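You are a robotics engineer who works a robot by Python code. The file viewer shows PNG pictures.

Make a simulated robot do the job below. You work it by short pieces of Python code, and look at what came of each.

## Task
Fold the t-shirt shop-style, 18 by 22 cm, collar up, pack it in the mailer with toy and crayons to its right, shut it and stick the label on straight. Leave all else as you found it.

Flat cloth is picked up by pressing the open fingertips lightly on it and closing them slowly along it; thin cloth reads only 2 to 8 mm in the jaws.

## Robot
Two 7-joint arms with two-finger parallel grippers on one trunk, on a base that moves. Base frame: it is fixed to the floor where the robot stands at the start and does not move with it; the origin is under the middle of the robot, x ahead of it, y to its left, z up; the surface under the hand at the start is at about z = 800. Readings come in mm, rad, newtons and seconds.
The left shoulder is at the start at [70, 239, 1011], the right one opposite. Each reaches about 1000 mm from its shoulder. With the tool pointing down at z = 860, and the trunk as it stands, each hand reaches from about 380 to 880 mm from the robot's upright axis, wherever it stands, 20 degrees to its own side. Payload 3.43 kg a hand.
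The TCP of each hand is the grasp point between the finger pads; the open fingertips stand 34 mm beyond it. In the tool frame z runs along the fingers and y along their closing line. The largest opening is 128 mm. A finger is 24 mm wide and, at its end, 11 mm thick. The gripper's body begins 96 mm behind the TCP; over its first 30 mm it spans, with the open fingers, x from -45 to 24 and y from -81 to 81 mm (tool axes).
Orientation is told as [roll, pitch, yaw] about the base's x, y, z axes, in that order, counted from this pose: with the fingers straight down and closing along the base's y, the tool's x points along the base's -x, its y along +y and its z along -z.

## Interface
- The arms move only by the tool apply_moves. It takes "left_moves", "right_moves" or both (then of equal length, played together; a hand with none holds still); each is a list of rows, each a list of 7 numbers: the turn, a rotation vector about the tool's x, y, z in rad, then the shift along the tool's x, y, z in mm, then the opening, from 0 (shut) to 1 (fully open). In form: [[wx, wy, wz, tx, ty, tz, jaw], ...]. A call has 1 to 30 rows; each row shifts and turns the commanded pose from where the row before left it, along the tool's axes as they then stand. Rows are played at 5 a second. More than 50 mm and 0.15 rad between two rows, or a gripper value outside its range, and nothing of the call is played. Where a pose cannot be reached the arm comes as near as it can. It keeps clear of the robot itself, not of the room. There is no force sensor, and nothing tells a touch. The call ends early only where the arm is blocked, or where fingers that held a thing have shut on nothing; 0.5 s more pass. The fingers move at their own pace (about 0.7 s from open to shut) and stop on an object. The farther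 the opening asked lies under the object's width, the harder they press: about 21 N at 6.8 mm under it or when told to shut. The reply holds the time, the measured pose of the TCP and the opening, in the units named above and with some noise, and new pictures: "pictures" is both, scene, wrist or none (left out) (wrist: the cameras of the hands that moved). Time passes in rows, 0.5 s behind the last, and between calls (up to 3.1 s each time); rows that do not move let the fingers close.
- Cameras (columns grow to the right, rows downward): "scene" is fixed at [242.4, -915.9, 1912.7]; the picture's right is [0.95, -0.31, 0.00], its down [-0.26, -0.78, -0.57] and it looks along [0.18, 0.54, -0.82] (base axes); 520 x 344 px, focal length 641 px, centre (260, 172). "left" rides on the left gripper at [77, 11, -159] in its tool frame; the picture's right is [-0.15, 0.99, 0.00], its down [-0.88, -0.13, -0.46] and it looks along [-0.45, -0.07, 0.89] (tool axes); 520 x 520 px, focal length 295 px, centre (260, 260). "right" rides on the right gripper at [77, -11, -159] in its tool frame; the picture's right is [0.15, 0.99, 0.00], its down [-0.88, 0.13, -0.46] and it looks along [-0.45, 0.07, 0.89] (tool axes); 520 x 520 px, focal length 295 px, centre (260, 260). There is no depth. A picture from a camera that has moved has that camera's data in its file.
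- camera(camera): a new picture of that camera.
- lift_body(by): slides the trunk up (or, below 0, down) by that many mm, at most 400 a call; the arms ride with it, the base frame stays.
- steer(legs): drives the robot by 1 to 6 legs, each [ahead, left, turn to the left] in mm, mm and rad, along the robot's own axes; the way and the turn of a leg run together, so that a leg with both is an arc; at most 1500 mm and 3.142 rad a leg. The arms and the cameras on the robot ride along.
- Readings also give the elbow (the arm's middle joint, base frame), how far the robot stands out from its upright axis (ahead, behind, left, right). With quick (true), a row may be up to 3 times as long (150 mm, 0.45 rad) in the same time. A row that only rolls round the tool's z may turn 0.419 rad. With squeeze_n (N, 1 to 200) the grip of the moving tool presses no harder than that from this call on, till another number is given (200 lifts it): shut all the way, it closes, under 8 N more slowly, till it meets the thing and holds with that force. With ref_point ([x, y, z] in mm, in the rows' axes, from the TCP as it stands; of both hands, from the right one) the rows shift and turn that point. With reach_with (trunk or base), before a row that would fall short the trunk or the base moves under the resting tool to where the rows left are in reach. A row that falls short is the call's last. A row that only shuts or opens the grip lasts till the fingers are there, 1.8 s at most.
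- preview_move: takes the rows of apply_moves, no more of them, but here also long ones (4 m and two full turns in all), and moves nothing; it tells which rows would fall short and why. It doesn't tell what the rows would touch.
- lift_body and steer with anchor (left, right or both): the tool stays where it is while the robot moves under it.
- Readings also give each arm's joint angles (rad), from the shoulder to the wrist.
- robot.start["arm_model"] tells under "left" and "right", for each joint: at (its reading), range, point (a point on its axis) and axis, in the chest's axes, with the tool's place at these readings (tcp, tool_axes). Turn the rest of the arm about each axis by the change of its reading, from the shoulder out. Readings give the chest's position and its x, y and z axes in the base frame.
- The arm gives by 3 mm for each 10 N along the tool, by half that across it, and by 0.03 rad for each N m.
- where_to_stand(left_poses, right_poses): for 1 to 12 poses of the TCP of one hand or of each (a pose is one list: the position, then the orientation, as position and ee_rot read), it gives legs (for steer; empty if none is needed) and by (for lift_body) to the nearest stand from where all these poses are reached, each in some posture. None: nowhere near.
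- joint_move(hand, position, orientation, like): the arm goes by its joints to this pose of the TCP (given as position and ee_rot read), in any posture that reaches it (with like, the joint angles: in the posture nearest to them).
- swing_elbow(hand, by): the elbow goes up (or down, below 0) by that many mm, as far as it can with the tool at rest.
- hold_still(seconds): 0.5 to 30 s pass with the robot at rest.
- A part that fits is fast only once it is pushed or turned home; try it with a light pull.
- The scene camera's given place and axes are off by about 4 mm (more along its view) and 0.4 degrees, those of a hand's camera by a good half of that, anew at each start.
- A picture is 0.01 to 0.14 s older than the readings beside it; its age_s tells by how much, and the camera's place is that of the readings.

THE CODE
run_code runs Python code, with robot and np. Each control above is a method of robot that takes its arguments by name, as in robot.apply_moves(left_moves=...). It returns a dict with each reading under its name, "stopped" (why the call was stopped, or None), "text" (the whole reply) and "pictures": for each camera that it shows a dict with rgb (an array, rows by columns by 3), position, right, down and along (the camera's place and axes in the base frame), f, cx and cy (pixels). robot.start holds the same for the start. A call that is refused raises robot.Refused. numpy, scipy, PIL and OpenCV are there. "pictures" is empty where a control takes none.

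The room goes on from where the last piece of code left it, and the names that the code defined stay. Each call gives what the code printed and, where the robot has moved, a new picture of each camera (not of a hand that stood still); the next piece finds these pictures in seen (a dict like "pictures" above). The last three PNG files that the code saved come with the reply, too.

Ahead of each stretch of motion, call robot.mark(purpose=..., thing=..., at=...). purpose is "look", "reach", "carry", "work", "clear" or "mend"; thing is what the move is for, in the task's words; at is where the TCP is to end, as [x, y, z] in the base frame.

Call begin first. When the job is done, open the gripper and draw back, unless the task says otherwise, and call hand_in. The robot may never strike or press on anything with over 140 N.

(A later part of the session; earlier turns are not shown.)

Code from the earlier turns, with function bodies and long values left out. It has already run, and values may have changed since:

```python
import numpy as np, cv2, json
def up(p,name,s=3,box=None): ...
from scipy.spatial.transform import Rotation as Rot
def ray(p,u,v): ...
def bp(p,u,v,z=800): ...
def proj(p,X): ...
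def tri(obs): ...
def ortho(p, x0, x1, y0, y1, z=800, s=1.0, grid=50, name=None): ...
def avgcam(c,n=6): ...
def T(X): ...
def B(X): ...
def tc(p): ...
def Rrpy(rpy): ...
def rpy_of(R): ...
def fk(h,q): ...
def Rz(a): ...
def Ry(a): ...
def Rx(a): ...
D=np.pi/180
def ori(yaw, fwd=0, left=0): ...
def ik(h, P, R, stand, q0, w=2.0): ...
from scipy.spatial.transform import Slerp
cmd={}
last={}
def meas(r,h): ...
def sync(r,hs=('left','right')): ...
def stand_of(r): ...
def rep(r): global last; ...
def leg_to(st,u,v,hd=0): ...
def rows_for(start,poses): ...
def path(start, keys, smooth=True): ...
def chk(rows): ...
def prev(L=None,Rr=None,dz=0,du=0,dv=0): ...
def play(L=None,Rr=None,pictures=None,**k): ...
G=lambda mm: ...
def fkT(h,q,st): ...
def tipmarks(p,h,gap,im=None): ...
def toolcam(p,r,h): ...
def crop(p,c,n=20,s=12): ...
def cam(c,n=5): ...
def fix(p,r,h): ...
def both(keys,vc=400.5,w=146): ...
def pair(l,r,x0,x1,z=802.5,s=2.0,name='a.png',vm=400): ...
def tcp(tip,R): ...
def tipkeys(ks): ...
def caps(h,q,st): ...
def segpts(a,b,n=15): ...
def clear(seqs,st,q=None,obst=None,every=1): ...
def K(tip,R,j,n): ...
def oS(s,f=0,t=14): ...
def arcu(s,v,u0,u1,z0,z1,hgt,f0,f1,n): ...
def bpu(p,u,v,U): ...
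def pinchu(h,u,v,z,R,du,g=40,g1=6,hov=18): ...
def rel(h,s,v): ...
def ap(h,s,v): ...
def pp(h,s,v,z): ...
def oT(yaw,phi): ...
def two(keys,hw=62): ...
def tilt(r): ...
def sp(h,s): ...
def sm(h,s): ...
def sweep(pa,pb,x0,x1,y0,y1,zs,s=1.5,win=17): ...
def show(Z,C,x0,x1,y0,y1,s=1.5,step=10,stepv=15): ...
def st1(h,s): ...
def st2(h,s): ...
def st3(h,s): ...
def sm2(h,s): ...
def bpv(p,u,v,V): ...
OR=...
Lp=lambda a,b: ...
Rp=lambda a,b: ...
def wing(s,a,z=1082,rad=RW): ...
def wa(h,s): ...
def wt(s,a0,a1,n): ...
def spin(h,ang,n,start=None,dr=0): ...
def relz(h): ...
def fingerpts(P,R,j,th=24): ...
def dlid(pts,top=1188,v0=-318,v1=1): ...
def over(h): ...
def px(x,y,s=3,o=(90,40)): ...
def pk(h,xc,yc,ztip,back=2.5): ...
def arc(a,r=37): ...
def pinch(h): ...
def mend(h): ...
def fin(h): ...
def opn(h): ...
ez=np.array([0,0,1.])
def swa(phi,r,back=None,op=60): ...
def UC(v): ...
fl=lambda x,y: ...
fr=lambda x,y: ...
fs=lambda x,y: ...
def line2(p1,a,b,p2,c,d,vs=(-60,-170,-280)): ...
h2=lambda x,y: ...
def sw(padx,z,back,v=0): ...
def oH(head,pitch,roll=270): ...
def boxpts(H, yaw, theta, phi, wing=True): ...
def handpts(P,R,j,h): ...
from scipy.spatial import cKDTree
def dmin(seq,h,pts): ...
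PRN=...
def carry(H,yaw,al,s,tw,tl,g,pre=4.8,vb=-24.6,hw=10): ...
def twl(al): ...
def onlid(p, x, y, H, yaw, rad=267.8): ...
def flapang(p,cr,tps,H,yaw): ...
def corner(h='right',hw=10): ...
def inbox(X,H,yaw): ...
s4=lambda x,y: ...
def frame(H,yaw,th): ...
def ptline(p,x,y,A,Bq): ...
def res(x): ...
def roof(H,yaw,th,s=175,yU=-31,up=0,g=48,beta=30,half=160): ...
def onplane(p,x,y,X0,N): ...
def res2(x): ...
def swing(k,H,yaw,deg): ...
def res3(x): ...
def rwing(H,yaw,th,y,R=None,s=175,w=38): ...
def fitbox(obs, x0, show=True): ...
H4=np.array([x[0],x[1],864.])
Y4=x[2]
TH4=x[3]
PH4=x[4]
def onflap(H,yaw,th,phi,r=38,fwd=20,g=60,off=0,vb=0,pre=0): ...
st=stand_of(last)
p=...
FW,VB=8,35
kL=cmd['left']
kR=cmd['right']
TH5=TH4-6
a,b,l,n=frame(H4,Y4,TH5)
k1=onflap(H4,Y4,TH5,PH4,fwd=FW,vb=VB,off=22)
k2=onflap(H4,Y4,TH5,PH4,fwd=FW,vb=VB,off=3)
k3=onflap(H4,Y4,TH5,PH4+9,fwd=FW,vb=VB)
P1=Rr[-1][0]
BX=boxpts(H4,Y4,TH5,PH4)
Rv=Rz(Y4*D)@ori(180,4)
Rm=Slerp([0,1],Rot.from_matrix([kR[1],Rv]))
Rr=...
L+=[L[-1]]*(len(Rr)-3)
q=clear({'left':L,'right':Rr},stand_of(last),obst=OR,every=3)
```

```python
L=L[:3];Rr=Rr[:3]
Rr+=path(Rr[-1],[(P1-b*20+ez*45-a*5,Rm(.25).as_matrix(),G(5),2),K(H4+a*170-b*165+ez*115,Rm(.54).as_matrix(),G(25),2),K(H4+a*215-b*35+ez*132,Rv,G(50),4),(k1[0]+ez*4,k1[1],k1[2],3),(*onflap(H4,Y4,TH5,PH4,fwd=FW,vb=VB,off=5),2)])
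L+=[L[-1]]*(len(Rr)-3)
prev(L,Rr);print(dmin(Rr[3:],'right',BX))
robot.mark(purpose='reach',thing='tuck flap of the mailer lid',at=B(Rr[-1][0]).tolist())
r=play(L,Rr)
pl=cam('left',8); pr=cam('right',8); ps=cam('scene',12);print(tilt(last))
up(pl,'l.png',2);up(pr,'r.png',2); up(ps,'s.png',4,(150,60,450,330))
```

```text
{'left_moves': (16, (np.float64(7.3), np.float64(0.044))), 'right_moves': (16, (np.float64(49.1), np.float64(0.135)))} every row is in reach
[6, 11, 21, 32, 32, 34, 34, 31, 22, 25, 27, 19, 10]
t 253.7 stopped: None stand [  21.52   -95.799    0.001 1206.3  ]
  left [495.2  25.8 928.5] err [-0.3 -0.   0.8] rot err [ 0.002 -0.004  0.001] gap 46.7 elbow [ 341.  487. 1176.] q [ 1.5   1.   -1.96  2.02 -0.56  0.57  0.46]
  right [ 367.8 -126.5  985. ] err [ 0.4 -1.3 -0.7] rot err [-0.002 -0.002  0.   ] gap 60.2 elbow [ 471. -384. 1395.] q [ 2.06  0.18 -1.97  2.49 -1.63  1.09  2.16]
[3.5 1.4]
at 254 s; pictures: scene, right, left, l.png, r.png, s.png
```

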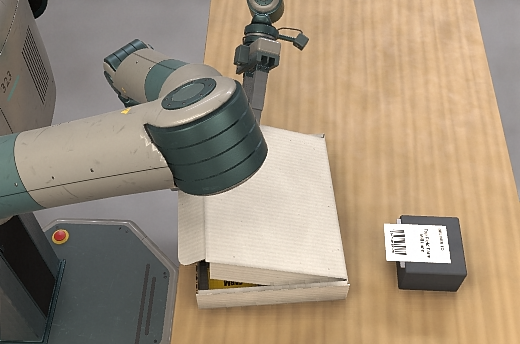

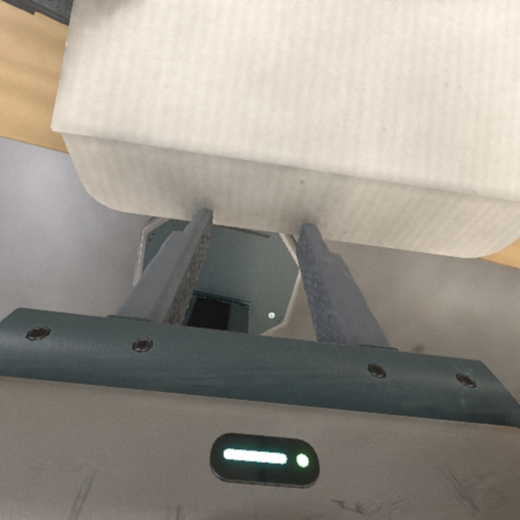

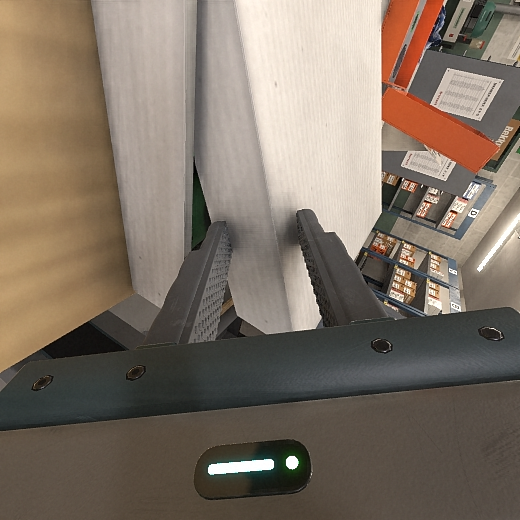

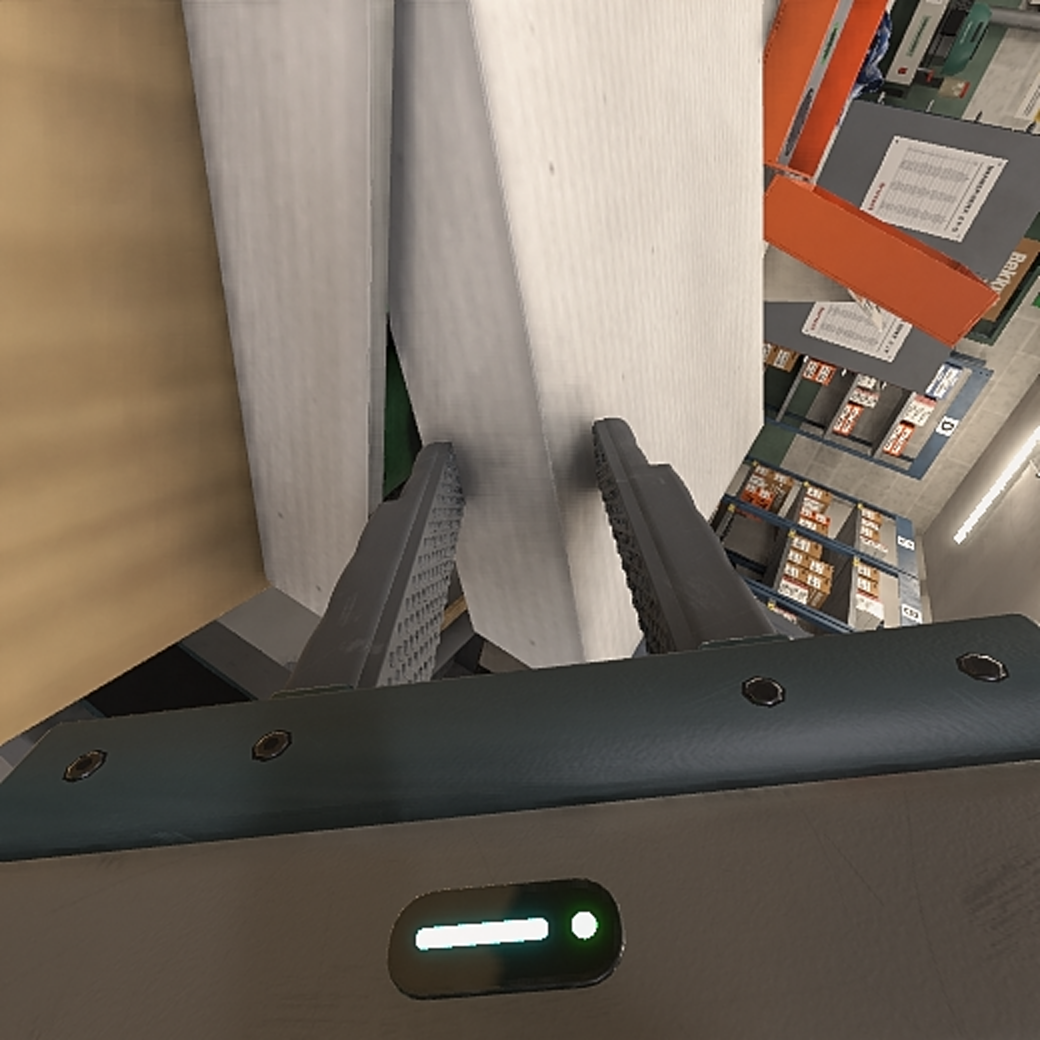

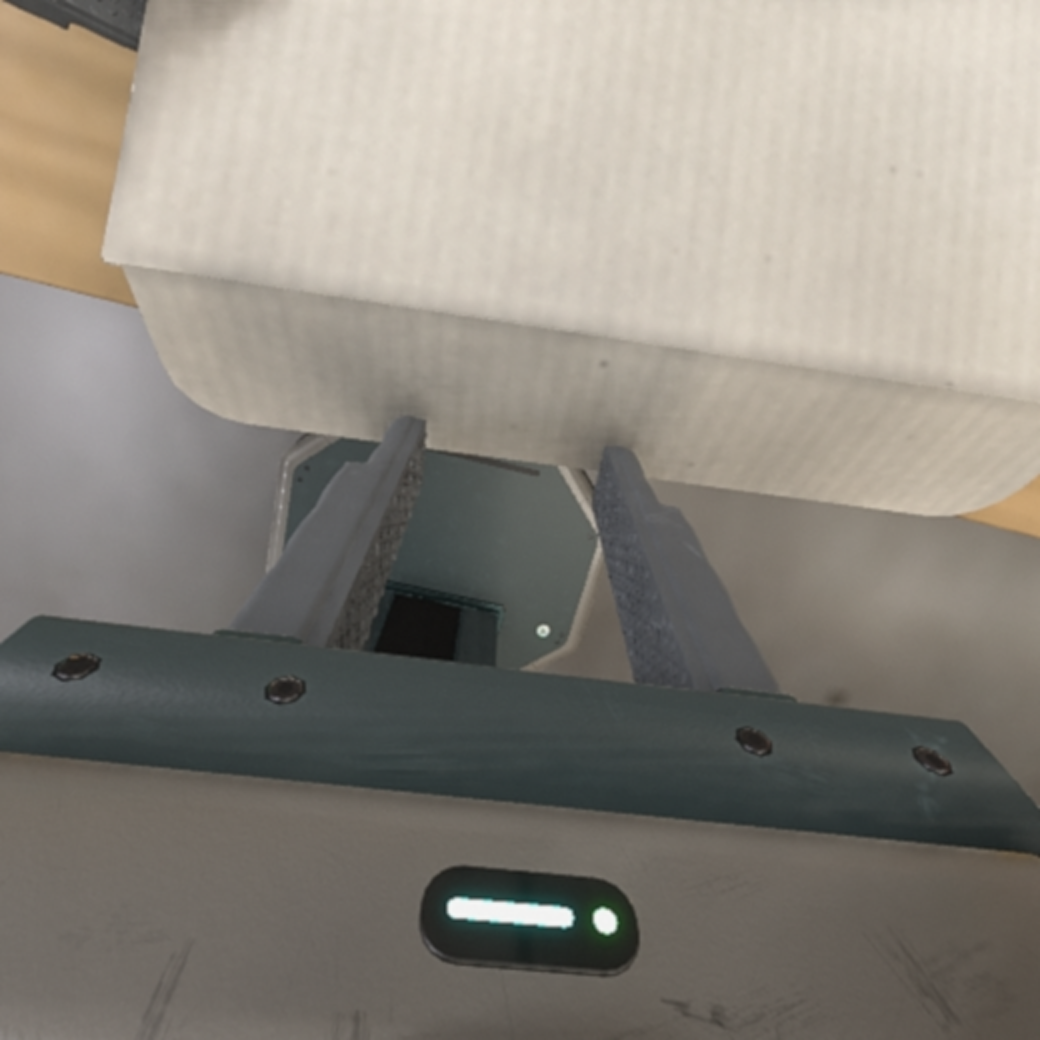

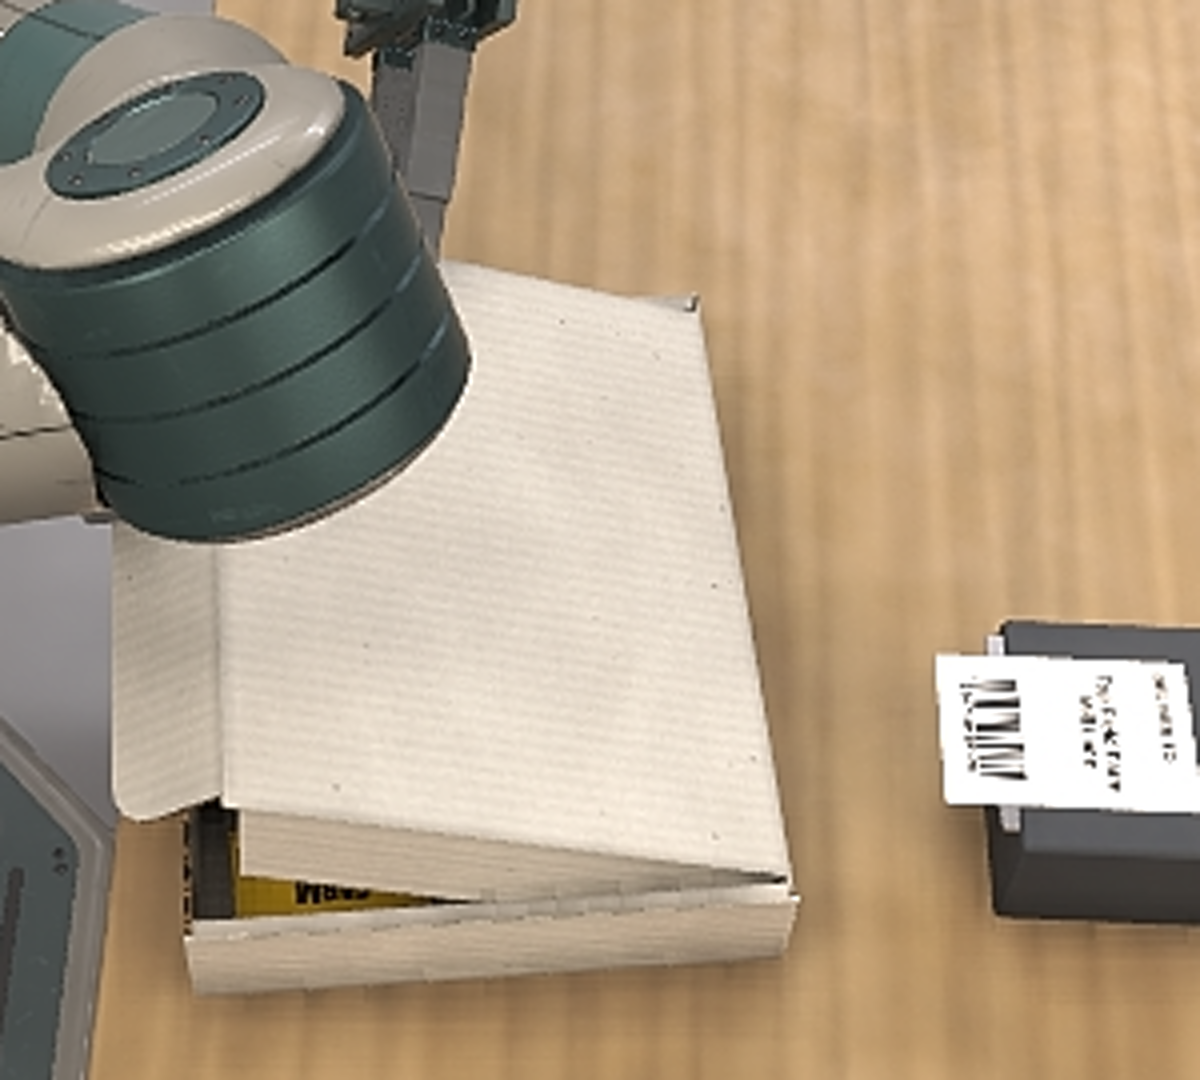

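```python
x=fitbox([(ps,s4(698,297),'FL',.7),(ps,s4(799,896),'FR',.5),(ps,s4(185,936),'NR',.7),(ps,s4(223,806),'CR',.7),(ps,s4(113,560),'tip',1),(ps,s4(113,770),'tip',1),
  (pr,h2(102,260),'CL',1),(pr,h2(500,323),'crease',1),(pr,h2(1000,399),'crease',1),(pr,h2(280,428),'tip',1),(pr,h2(900,513),'tip',1),(pl,h2(370,0),'left',.4),(pl,h2(366,450),'left',.4)],[667,-130,5.8,23,52])
H5=np.array([x[0],x[1],864.]);Y5=x[2];TH5=x[3];PH5=x[4]
def contact(H,yaw,th,phi):
    a,b,l,n=frame(H,yaw,th);f=l*np.cos(phi*D)+n*np.sin(phi*D);fo=l*np.sin(phi*D)-n*np.cos(phi*D)
    P,R=meas(last,'right')[:2];o=[]
    for s in (1,-1):
        c=P+R@np.array([12,s*35,34.])-(H+l*267);o.append((round(c@f,1),round(c@fo-1.5,1),round(c@b,1)))
    return o
print(contact(H5,Y5,TH5,PH5))
x2=fitbox([(pr,h2(102,260),'CL',1),(pr,h2(500,323),'crease',1),(pr,h2(1000,399),'crease',1),(pr,h2(280,428),'tip',1),(pr,h2(900,513),'tip',1),(pl,h2(370,0),'left',.4),(pl,h2(366,450),'left',.4),(ps,s4(799,896),'FR',.5),(ps,s4(698,297),'FL',.5)],[667,-130,5.8,23,52])
print(contact(np.array([*x2[:2],864]),*x2[2:]))
```

```text
[ 669.9 -129.9    5.8   21.2   53.9] [ 1.8 -0.6  1.2  1.   1.6  1.5  0.2  2.7 -0.3 -0.3 -1.1  0.6  0.1 -0.5  0.3 -0.1  0.1 -0.1]
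[(np.float64(33.0), np.float64(11.0), np.float64(-1.3)), (np.float64(33.1), np.float64(10.9), np.float64(68.7))]
[ 670.1 -130.1    5.8   21.1   53.5] [-0.3  0.6  0.4 -0.1  0.1 -0.1 -0.  -0.2  1.3  1.1  1.3 -0.4]
[(np.float64(33.1), np.float64(11.0), np.float64(-1.0)), (np.float64(33.2), np.float64(10.9), np.float64(69.0))]
at 254 s; pictures: none, as the robot has not moved
```

```python
a,b,l,n=frame(H5,Y5,TH5)
Rr=path(cmd['right'],[(*onflap(H5,Y5,TH5,PH5,r=38,fwd=FW,vb=VB,off=2),2),(*onflap(H5,Y5,TH5-.3,PH5+9,r=38,fwd=FW,vb=VB),3),(None,None,None,1)],smooth=False)
Rst=oH(-104,48);fp=fingerpts(tcp((0,0,0),Rst),Rst,0);tipu=(fp@a).max()
Xs=H5+b*(VB+4)-a*(1.5+15+tipu);Xs[2]=843
kL=cmd['left'];Rm=Slerp([0,1],Rot.from_matrix([kL[1],Rst]))
L=[kL]*6+path(kL,[(kL[0]+b*22-n*14,Rm(.1).as_matrix(),G(47),2),K((600,25,945),Rm(.55).as_matrix(),G(15),3),K((690,-35,900),Rm(.95).as_matrix(),0,4),K(Xs,Rst,0,4)])
Rr+=[Rr[-1]]*(len(L)-len(Rr))
prev(L,Rr);BX=boxpts(H5,Y5,TH5,62);print(dmin(L[6:],'left',BX),dmin(L[-1:],'left',boxpts(H5-a*15,Y5,TH5,62)),dmin(L[-3:],'left',PRN),Xs.round(1))
print(cKDTree(boxpts(H5-a*15,Y5,TH5,62)).query(handpts(*L[-1],'left')[48:])[0].min())
q=clear({'left':L,'right':Rr},stand_of(last),obst=OR,every=6);print(q)
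```

```text
{'left_moves': (19, (np.float64(46.1), np.float64(0.092))), 'right_moves': (19, (np.float64(5.5), np.float64(0.0)))} every row is in reach
[9, 16, 15, 27, 43, 47, 47, 42, 34, 26, 21, 16, 19] [6] [115, 102, 94] [696.3 -88.  843. ]
37.29791807859611
0 arms 143.0 ('fing', 'fing') obst 306.0 ('right', 'upper') ik [0.  5.5] elb [ 346.  488. 1173.] [ 475. -380. 1390.]
6 arms 149.0 ('fing', 'fing') obst 300.0 ('right', 'upper') ik [0.  2.5] elb [ 337.  494. 1180.] [ 480. -378. 1379.]
12 arms 252.0 ('upper', 'body') obst 301.0 ('right', 'upper') ik [0.  2.5] elb [ 442.  389. 1208.] [ 480. -378. 1380.]
18 arms 210.0 ('upper', 'body') obst 302.0 ('right', 'upper') ik [0.  2.5] elb [ 492.  284. 1163.] [ 479. -377. 1381.]
{'left': array([ 1.487,  0.4  , -1.909,  1.177, -0.707,  0.948,  0.136]), 'right': array([ 2.018,  0.173, -2.018,  2.463, -1.682,  1.077,  2.15 ])}
at 254 s; pictures: scene
```

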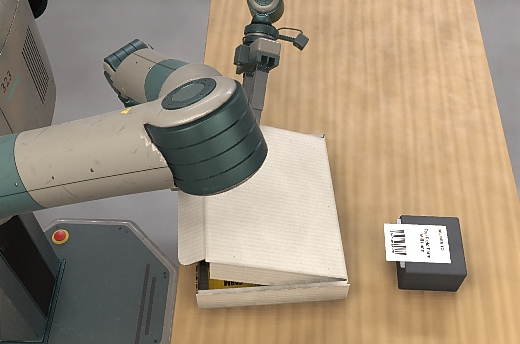

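```python
robot.mark(purpose='work',thing='tuck flap of the mailer lid',at=B(Rr[-1][0]).tolist())
r=play(L[:8],Rr[:8])
pr=cam('right',6); ps=cam('scene',10)
up(pr,'r.png',2); up(ps,'s.png',4,(150,60,450,330))
```

```text
t 255.7 stopped: None stand [  21.272  -95.995    0.001 1206.3  ]
  left [497.8  47.6 940.7] err [-0.5 -0.6 -0.1] rot err [-0.002 -0.005 -0.002] gap 46.4 elbow [ 330.  496. 1187.] q [ 1.54  1.04 -1.96  2.01 -0.58  0.65  0.45]
  right [ 372.3 -126.7  966.7] err [-0.2 -2.  -0.1] rot err [-0.002 -0.002  0.   ] gap 59.8 elbow [ 479. -382. 1378.] q [ 2.01  0.18 -2.    2.48 -1.69  1.1   2.17]
at 256 s; pictures: scene, right, left, r.png, s.png
```

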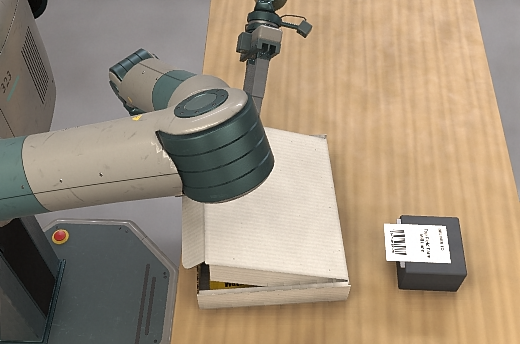

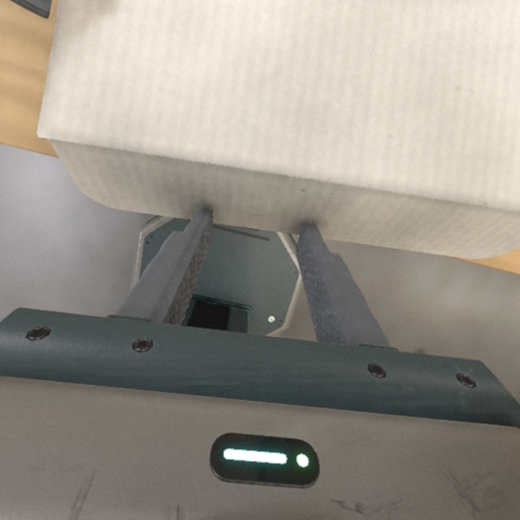

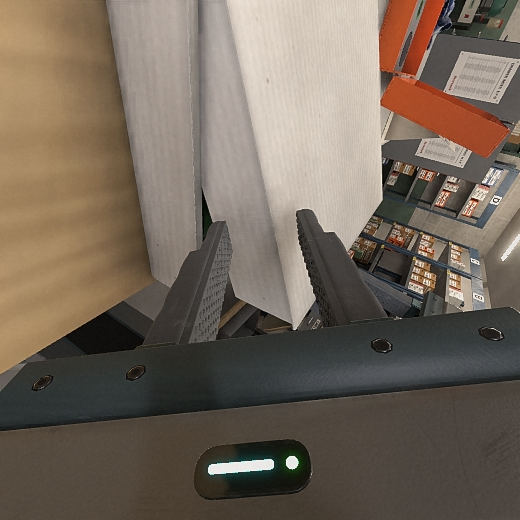

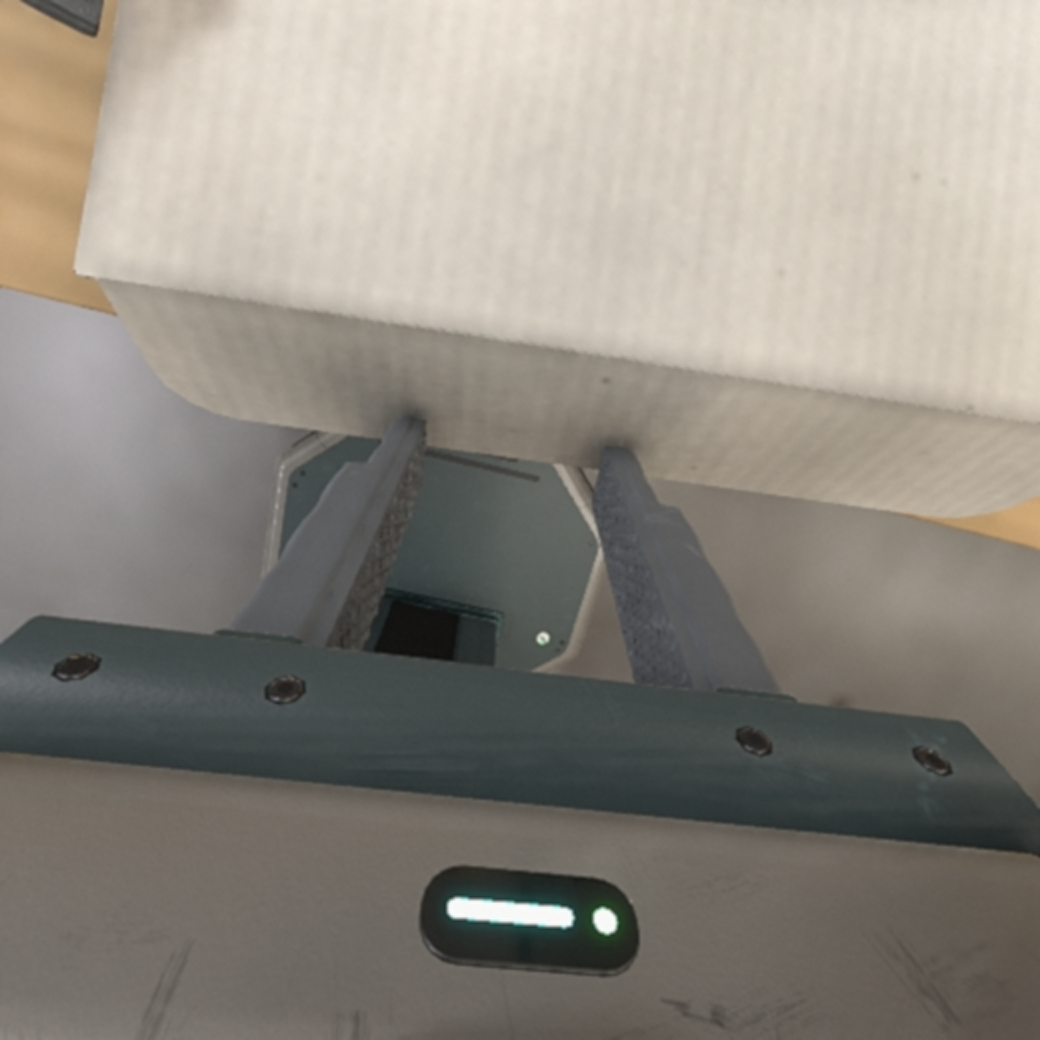

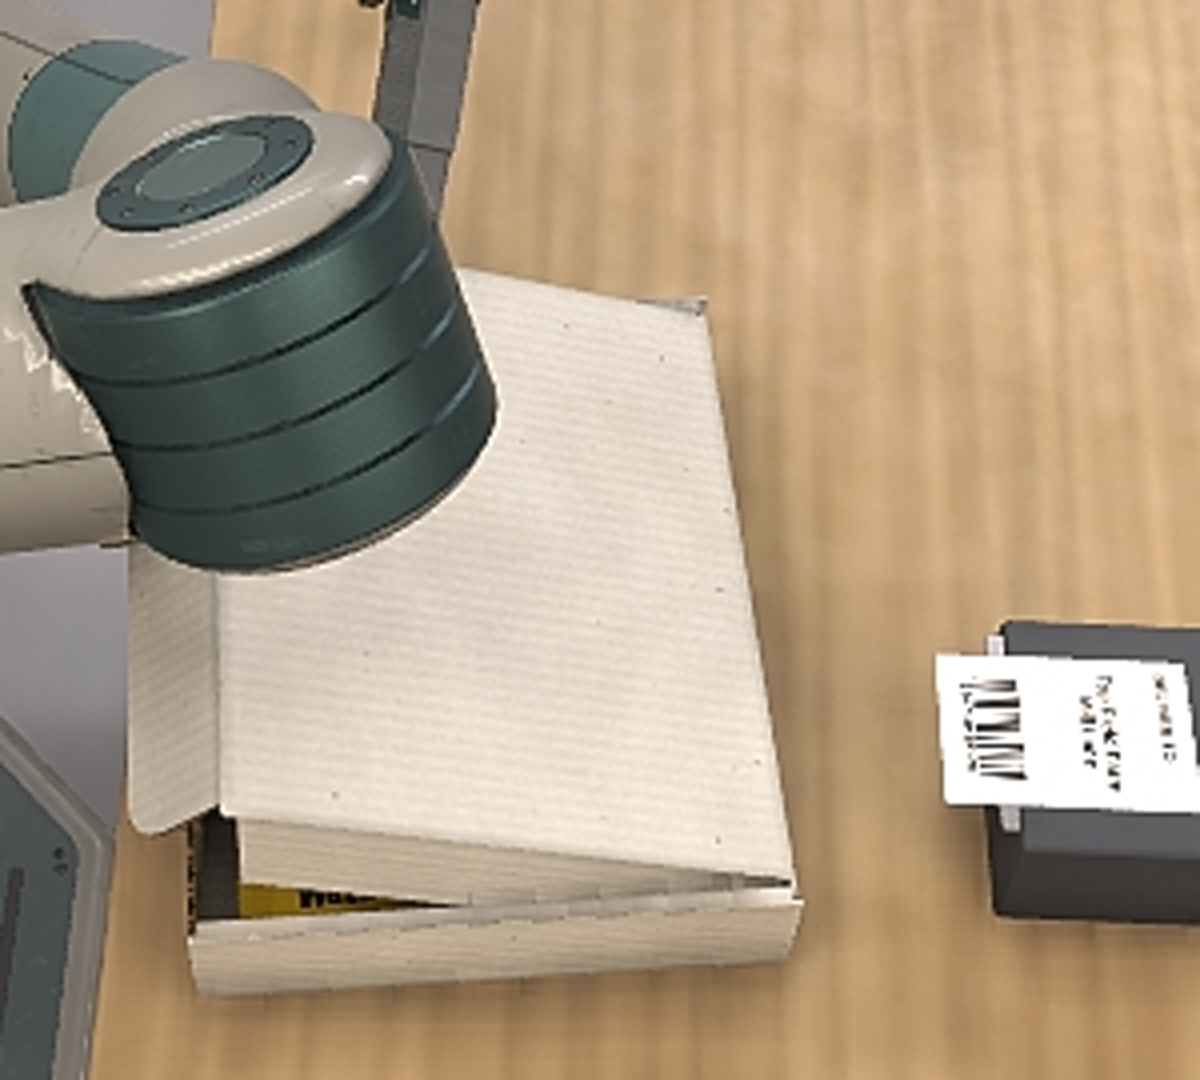

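```python
robot.mark(purpose='reach',thing='back wall of the mailer',at=B(L[-1][0]).tolist())
r=play(L[8:],None)
H6=H5-a*15.5
Rr=path(cmd['right'],[(*onflap(H6,Y5,20.8,63,r=38,fwd=FW,vb=VB),4)]+[(*onflap(H6,Y5,th,ph,r=38,fwd=FW,vb=VB,pre=pre),2) for th,ph,pre in ((20.5,74,1),(19.5,86,2),(18.5,98,3))],smooth=False)
prev(None,Rr)
robot.mark(purpose='work',thing='tuck flap of the mailer lid',at=B(Rr[-1][0]).tolist())
r=play(None,Rr)
pl=cam('left',6);pr=cam('right',8); ps=cam('scene',14);print(tilt(last))
up(pl,'l.png',2);up(pr,'r.png',2); up(ps,'s.png',4,(150,60,450,330))
```

```text
t 259.1 stopped: None stand [  22.373  -96.979    0.001 1206.5  ]
  left [701.3 -67.1 869.2] err [-0.5 -1.1  0.9] rot err [-0.    -0.002  0.   ] gap 0.0 elbow [ 488.  288. 1163.] q [ 1.49  0.42 -1.89  1.21 -0.74  0.94  0.16]
  right [ 372.5 -127.2  966.6] err [ 0.  -2.5 -0.2] rot err [-0.002 -0.002  0.   ] gap 60.2 elbow [ 479. -380. 1378.] q [ 2.01  0.17 -2.    2.48 -1.69  1.1   2.18]
{'right_moves': (10, (np.float64(5.7), np.float64(0.0)))} every row is in reach
t 261.5 stopped: None stand [  22.501  -97.039    0.001 1205.6  ]
  left [703.3 -66.  869.5] err [1.5 0.  1.2] rot err [-0.001 -0.005  0.005] gap 0.0 elbow [ 489.  289. 1163.] q [ 1.49  0.42 -1.89  1.2  -0.74  0.94  0.16]
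  right [ 405.5 -123.2  942.7] err [-2.2 -2.1  0. ] rot err [-0.004  0.005 -0.001] gap 60.2 elbow [ 486. -389. 1357.] q [ 1.97  0.19 -2.06  2.39 -1.72  1.08  2.08]
[4.4 0.5]
at 262 s; pictures: scene, right, left, l.png, r.png, s.png
```

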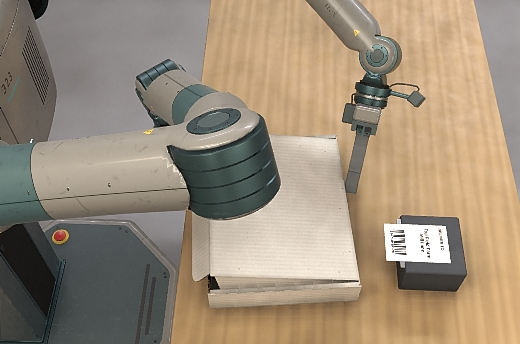

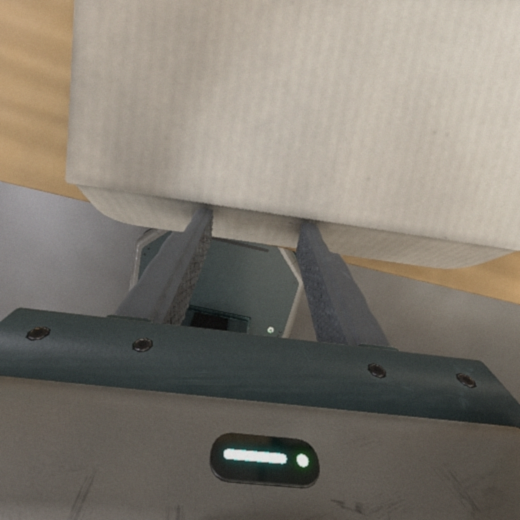

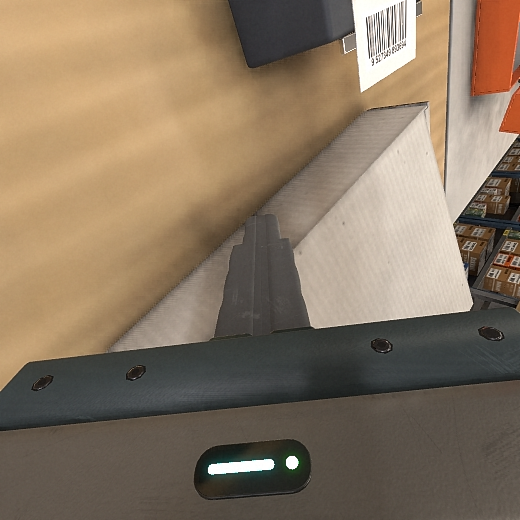

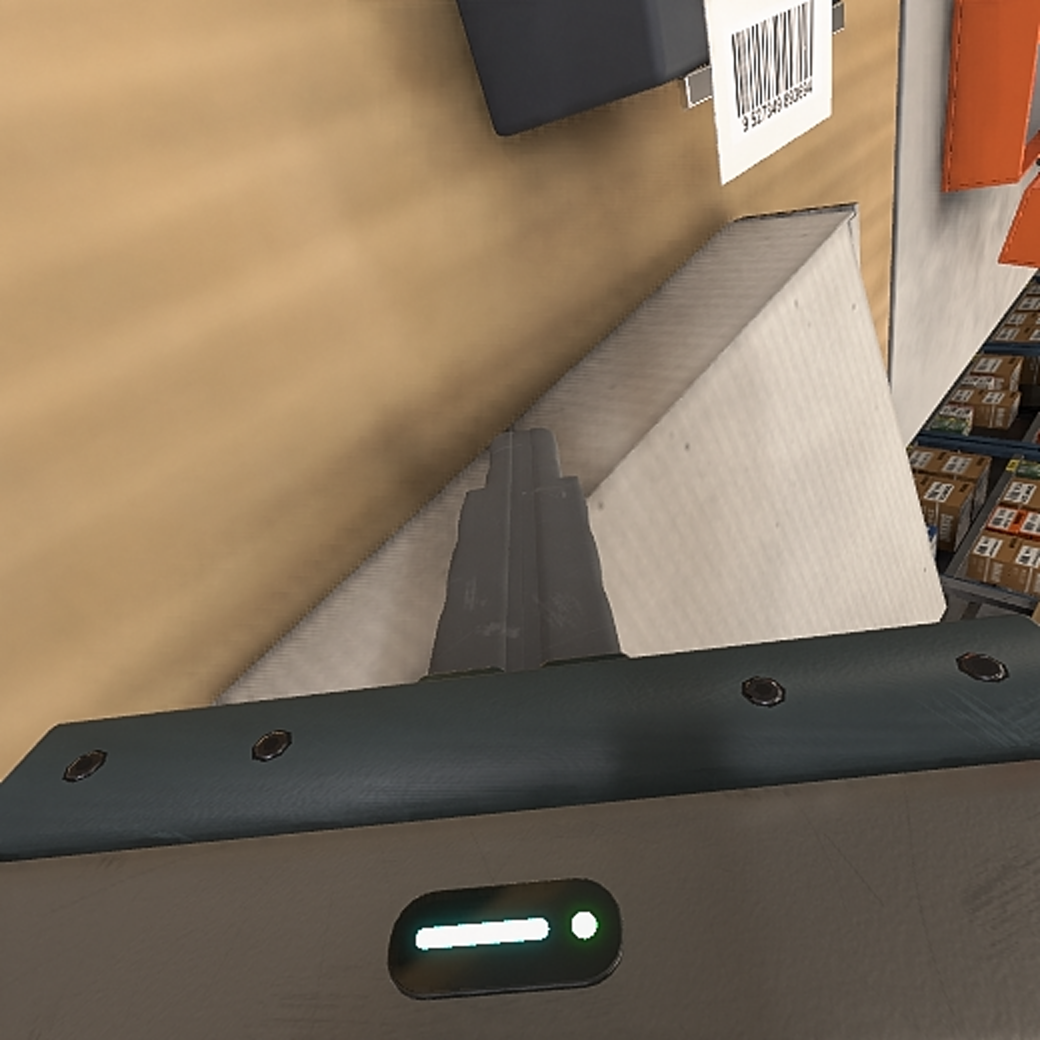

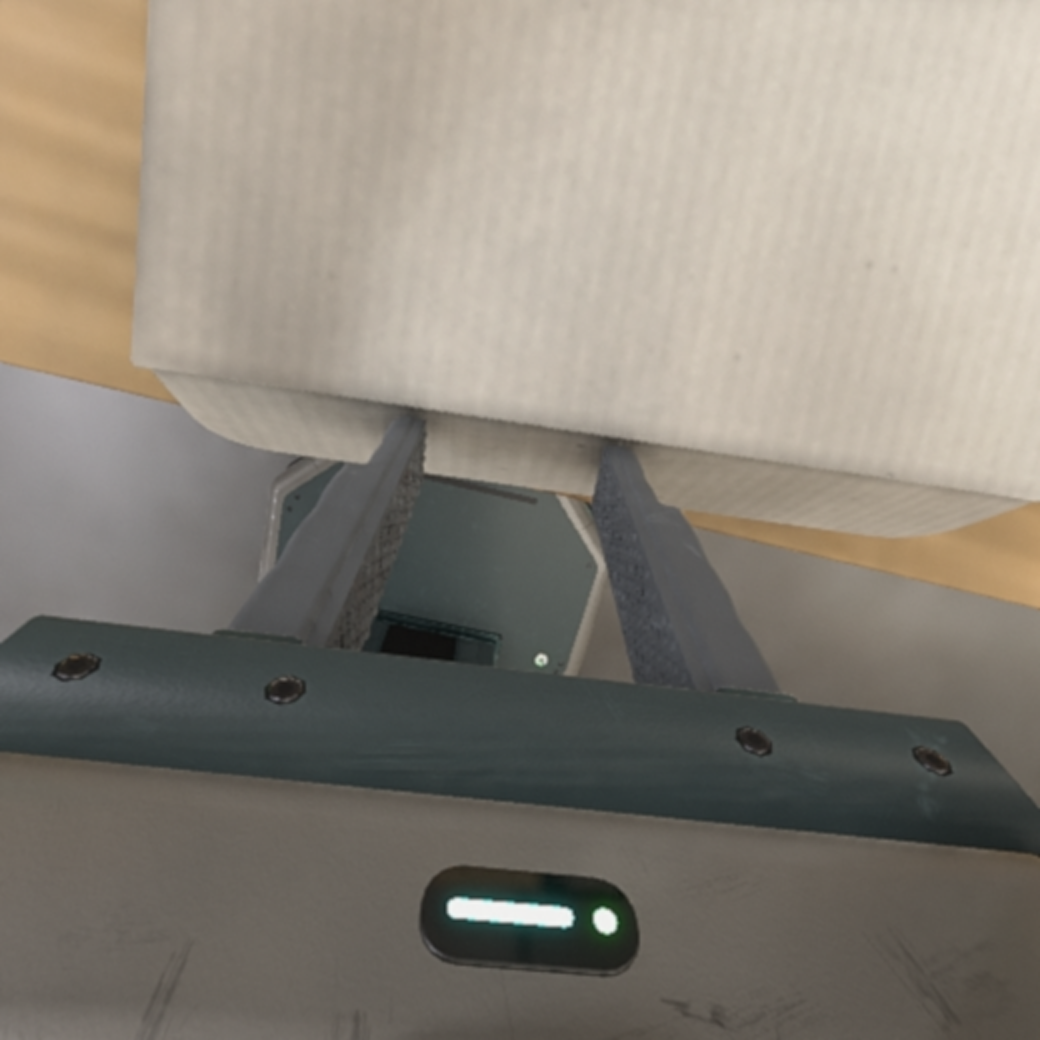

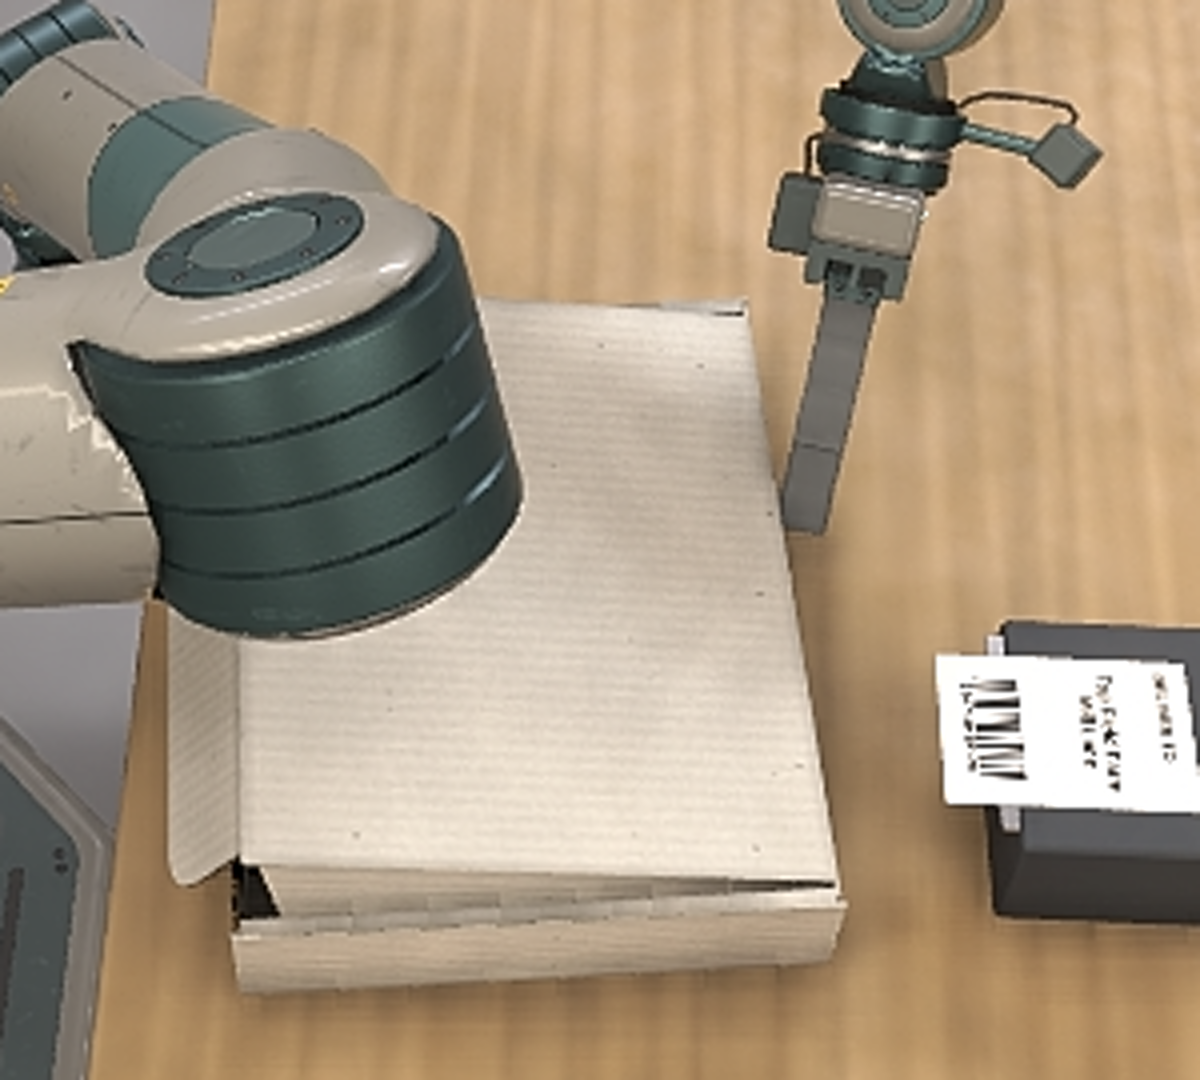

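```python
x=fitbox([(ps,s4(748,299),'FL',.5),(ps,s4(847,902),'FR',.5),(ps,s4(232,935),'NR',.5),(ps,s4(242,862),'CR',.7),(ps,s4(168,680),'tip',1),(ps,s4(169,830),'tip',1),
  (pr,h2(132,364),'CL',1),(pr,h2(500,424),'crease',1),(pr,h2(1000,495),'crease',1),(pr,h2(330,459),'tip',1),(pr,h2(850,534),'tip',1),
  (pl,h2(857,204),'FR',.5),(pl,h2(600,483),'hinge',.5),(pl,h2(600,346),'backfoot',.5),(pl,h2(300,624),'backfoot',.5),(pl,h2(946,612),'CR',.3)],[690,-130,5.8,14,70])
H7=np.array([x[0],x[1],864.]);Y7=x[2];TH7=x[3];PH7=x[4]
print(contact(H7,Y7,TH7,PH7))
up(pr,'r.png',8,(180,190,330,270));up(ps,'s.png',14,(185,250,255,315))
```

```text
[ 690.1 -131.9    5.1    9.4   63.2] [ 0.4 -0.2  0.4  1.   0.5  1.2 -0.2  2.9  0.1 -0.1 -1.3  1.5  0.9 -1.3 -0.2  0.1 -0.6 -0.5  1.1  1.2  1.4 -1.7 -1.7]
[(np.float64(-0.9), np.float64(2.2), np.float64(-0.8)), (np.float64(-0.4), np.float64(2.7), np.float64(69.2))]
at 262 s; pictures: r.png, s.png
```

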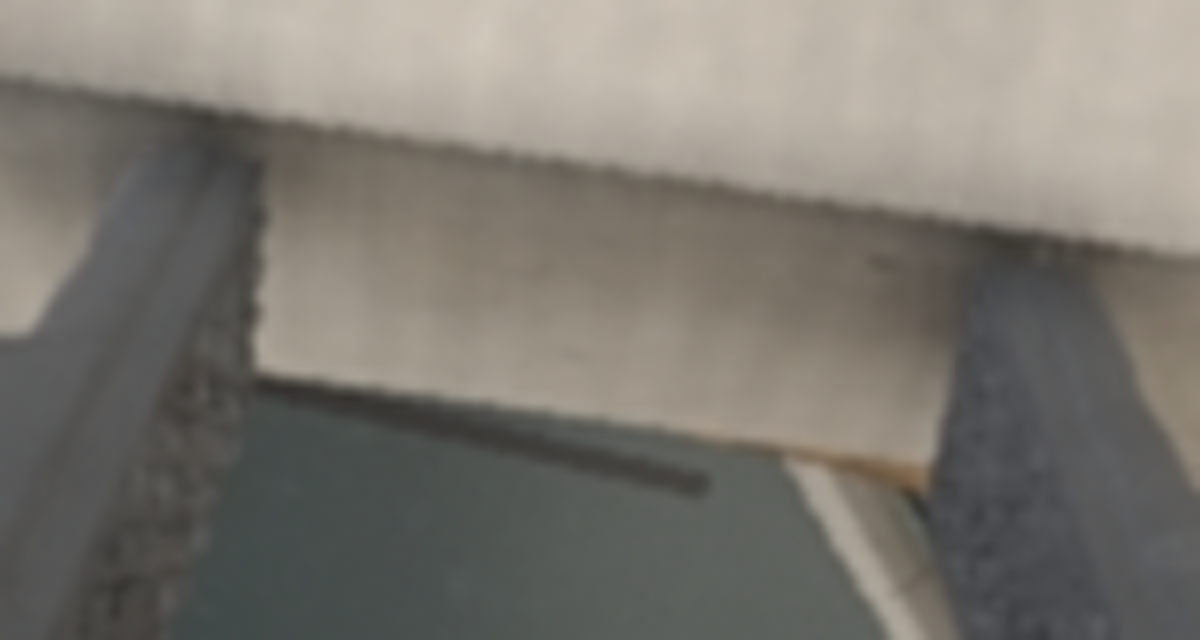

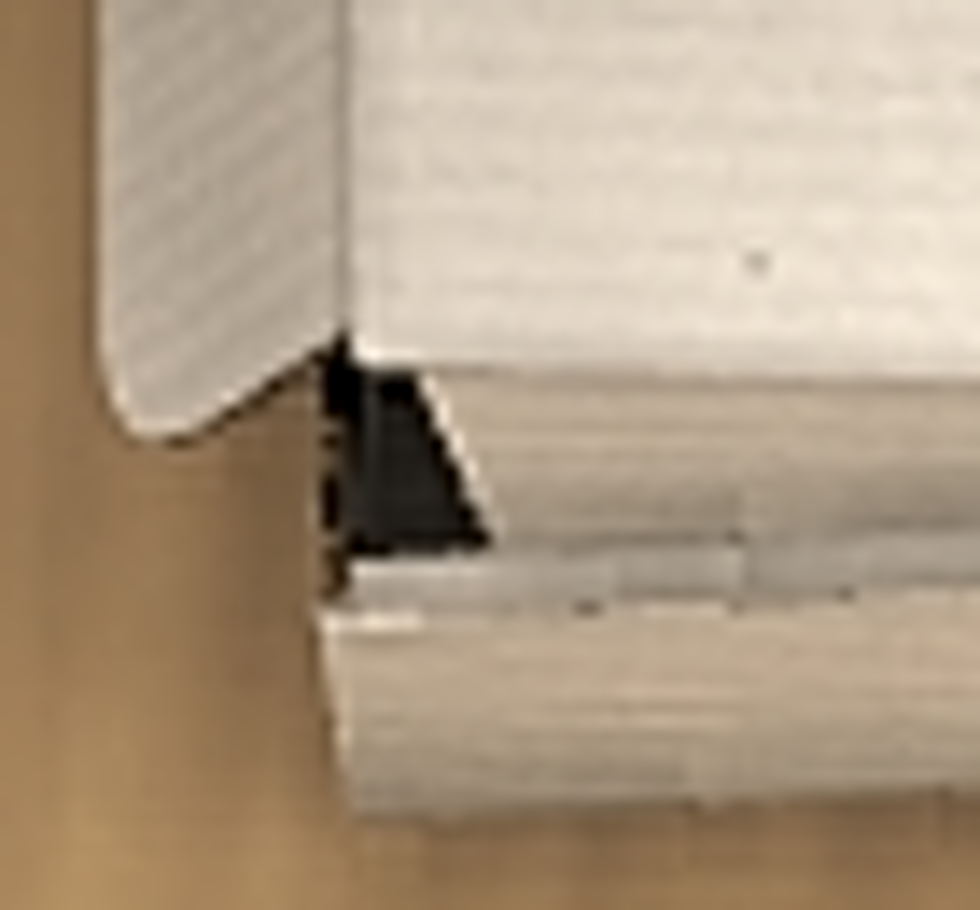

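```python
def span(H,yaw,th,g=115,vb=35,back=1.0,dz=0,gam=50,zb=-14):
    a,b,l,n=frame(H,yaw,th)
    tau=th+np.degrees(np.arcsin((-zb*np.cos(th*D)-(1.5+back)*np.sin(th*D)+1.5)/g))
    e=a*np.cos(tau*D)+ez*np.sin(tau*D);m=-ez*np.cos(tau*D)+a*np.sin(tau*D)
    t=-b*np.cos(gam*D)+m*np.sin(gam*D);xx=-b*np.sin(gam*D)-m*np.cos(gam*D)
    R=np.stack([xx,np.cross(t,xx),t],1)
    cb=H+b*vb-a*(1.5+back)+ez*(zb+dz)
    return (cb+e*g/2-34*t+12*xx,R,G(g))
kS=span(H7,Y7,16);print(kS[0].round(),kS[1].round(2),np.degrees(Rot.from_matrix(kS[1]@cmd['left'][1].T).magnitude()).round())
kL=cmd['left'];Rm=Slerp([0,1],Rot.from_matrix([kL[1],kS[1]]))
L=path(kL,[(kL[0]+[9,0,30],Rm(.2).as_matrix(),G(14),2),(span(H7,Y7,16,g=80,back=10,dz=28)[0],Rm(.7).as_matrix(),G(80),4),(*span(H7,Y7,16,back=6,dz=14),3),(*kS,2)])
a,b,l,n=frame(H7,Y7,15)
kR=onflap(H7,Y7,15,58,r=30,fwd=FW,vb=VB)
Rr=path(cmd['right'],[(*kR,4),(None,None,None,7)],smooth=False)
prev(L,Rr);BX=boxpts(H7,Y7,15.5,58);print(dmin(L,'left',BX),(kR[0]-cmd['right'][0]).round(1))
print([round(float(((H7-fingerpts(*k))@n)[((fingerpts(*k)-H7)@a)>-2].min(initial=99)),1) for k in L])
q=clear({'left':L,'right':Rr},stand_of(last),obst=OR,every=5);print(q)
```

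```text
[649. -88. 904.] [[ 0.32 -0.92 -0.24]
 [-0.74 -0.08 -0.67]
 [ 0.59  0.39 -0.7 ]] 61.0
{'left_moves': (11, (np.float64(18.3), np.float64(0.133))), 'right_moves': (11, (np.float64(4.4), np.float64(0.003)))} every row is in reach
[3, 10, 12, 12, 12, 10, 8, 6, 6, 5, 5] [-17.1  -2.5   3.1]
[5.2, 19.2, 24.7, 32.6, 36.7, 36.4, 31.7, 24.7, 16.8, 11.0, 3.4]
0 arms 224.0 ('upper', 'body') obst 280.0 ('right', 'upper') ik [0. 0.] elb [ 493.  285. 1163.] [ 489. -387. 1356.]
5 arms 181.0 ('body', 'cam') obst 284.0 ('right', 'upper') ik [0. 0.] elb [ 487.  301. 1164.] [ 489. -382. 1358.]
10 arms 171.0 ('body', 'cam') obst 284.0 ('right', 'upper') ik [0. 0.] elb [ 480.  311. 1142.] [ 489. -382. 1358.]
{'left': array([ 1.416,  0.473, -1.687,  1.372, -0.895,  1.026, -0.717]), 'right': array([ 1.965,  0.18 , -2.051,  2.424, -1.74 ,  1.085,  2.137])}
at 262 s; pictures: scene
```

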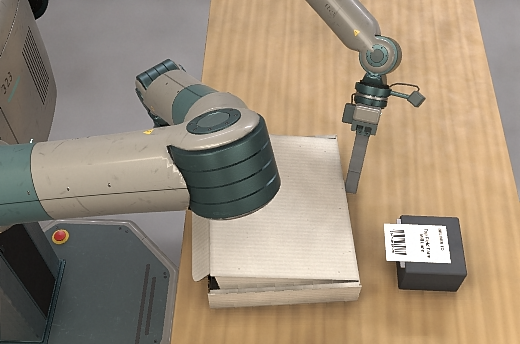

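```python
L=[cmd['left']]+L;Rr=Rr+[Rr[-1]]
robot.mark(purpose='mend',thing='tuck flap of the mailer lid',at=B(L[-1][0]).tolist())
r=play(L,Rr)
pl=cam('left',6);pr=cam('right',8); ps=cam('scene',14);print(tilt(last))
up(pl,'l.png',2);up(pr,'r.png',2); up(ps,'s.png',4,(150,60,450,330))
```

```text
t 264.6 stopped: None stand [  22.373  -96.979    0.001 1207.3  ]
  left [648.3 -87.8 904.3] err [-0.6 -0.1  0.7] rot err [-0.002 -0.007 -0.004] gap 115.2 elbow [ 476.  313. 1145.] q [ 1.42  0.48 -1.68  1.39 -0.91  1.02 -0.71]
  right [ 390.3 -125.8  945.8] err [-0.4 -2.1  0.1] rot err [-0.004 -0.001 -0.001] gap 60.2 elbow [ 487. -383. 1359.] q [ 1.97  0.18 -2.05  2.43 -1.74  1.1   2.15]
[4.3 0.6]
at 265 s; pictures: scene, right, left, l.png, r.png, s.png
```

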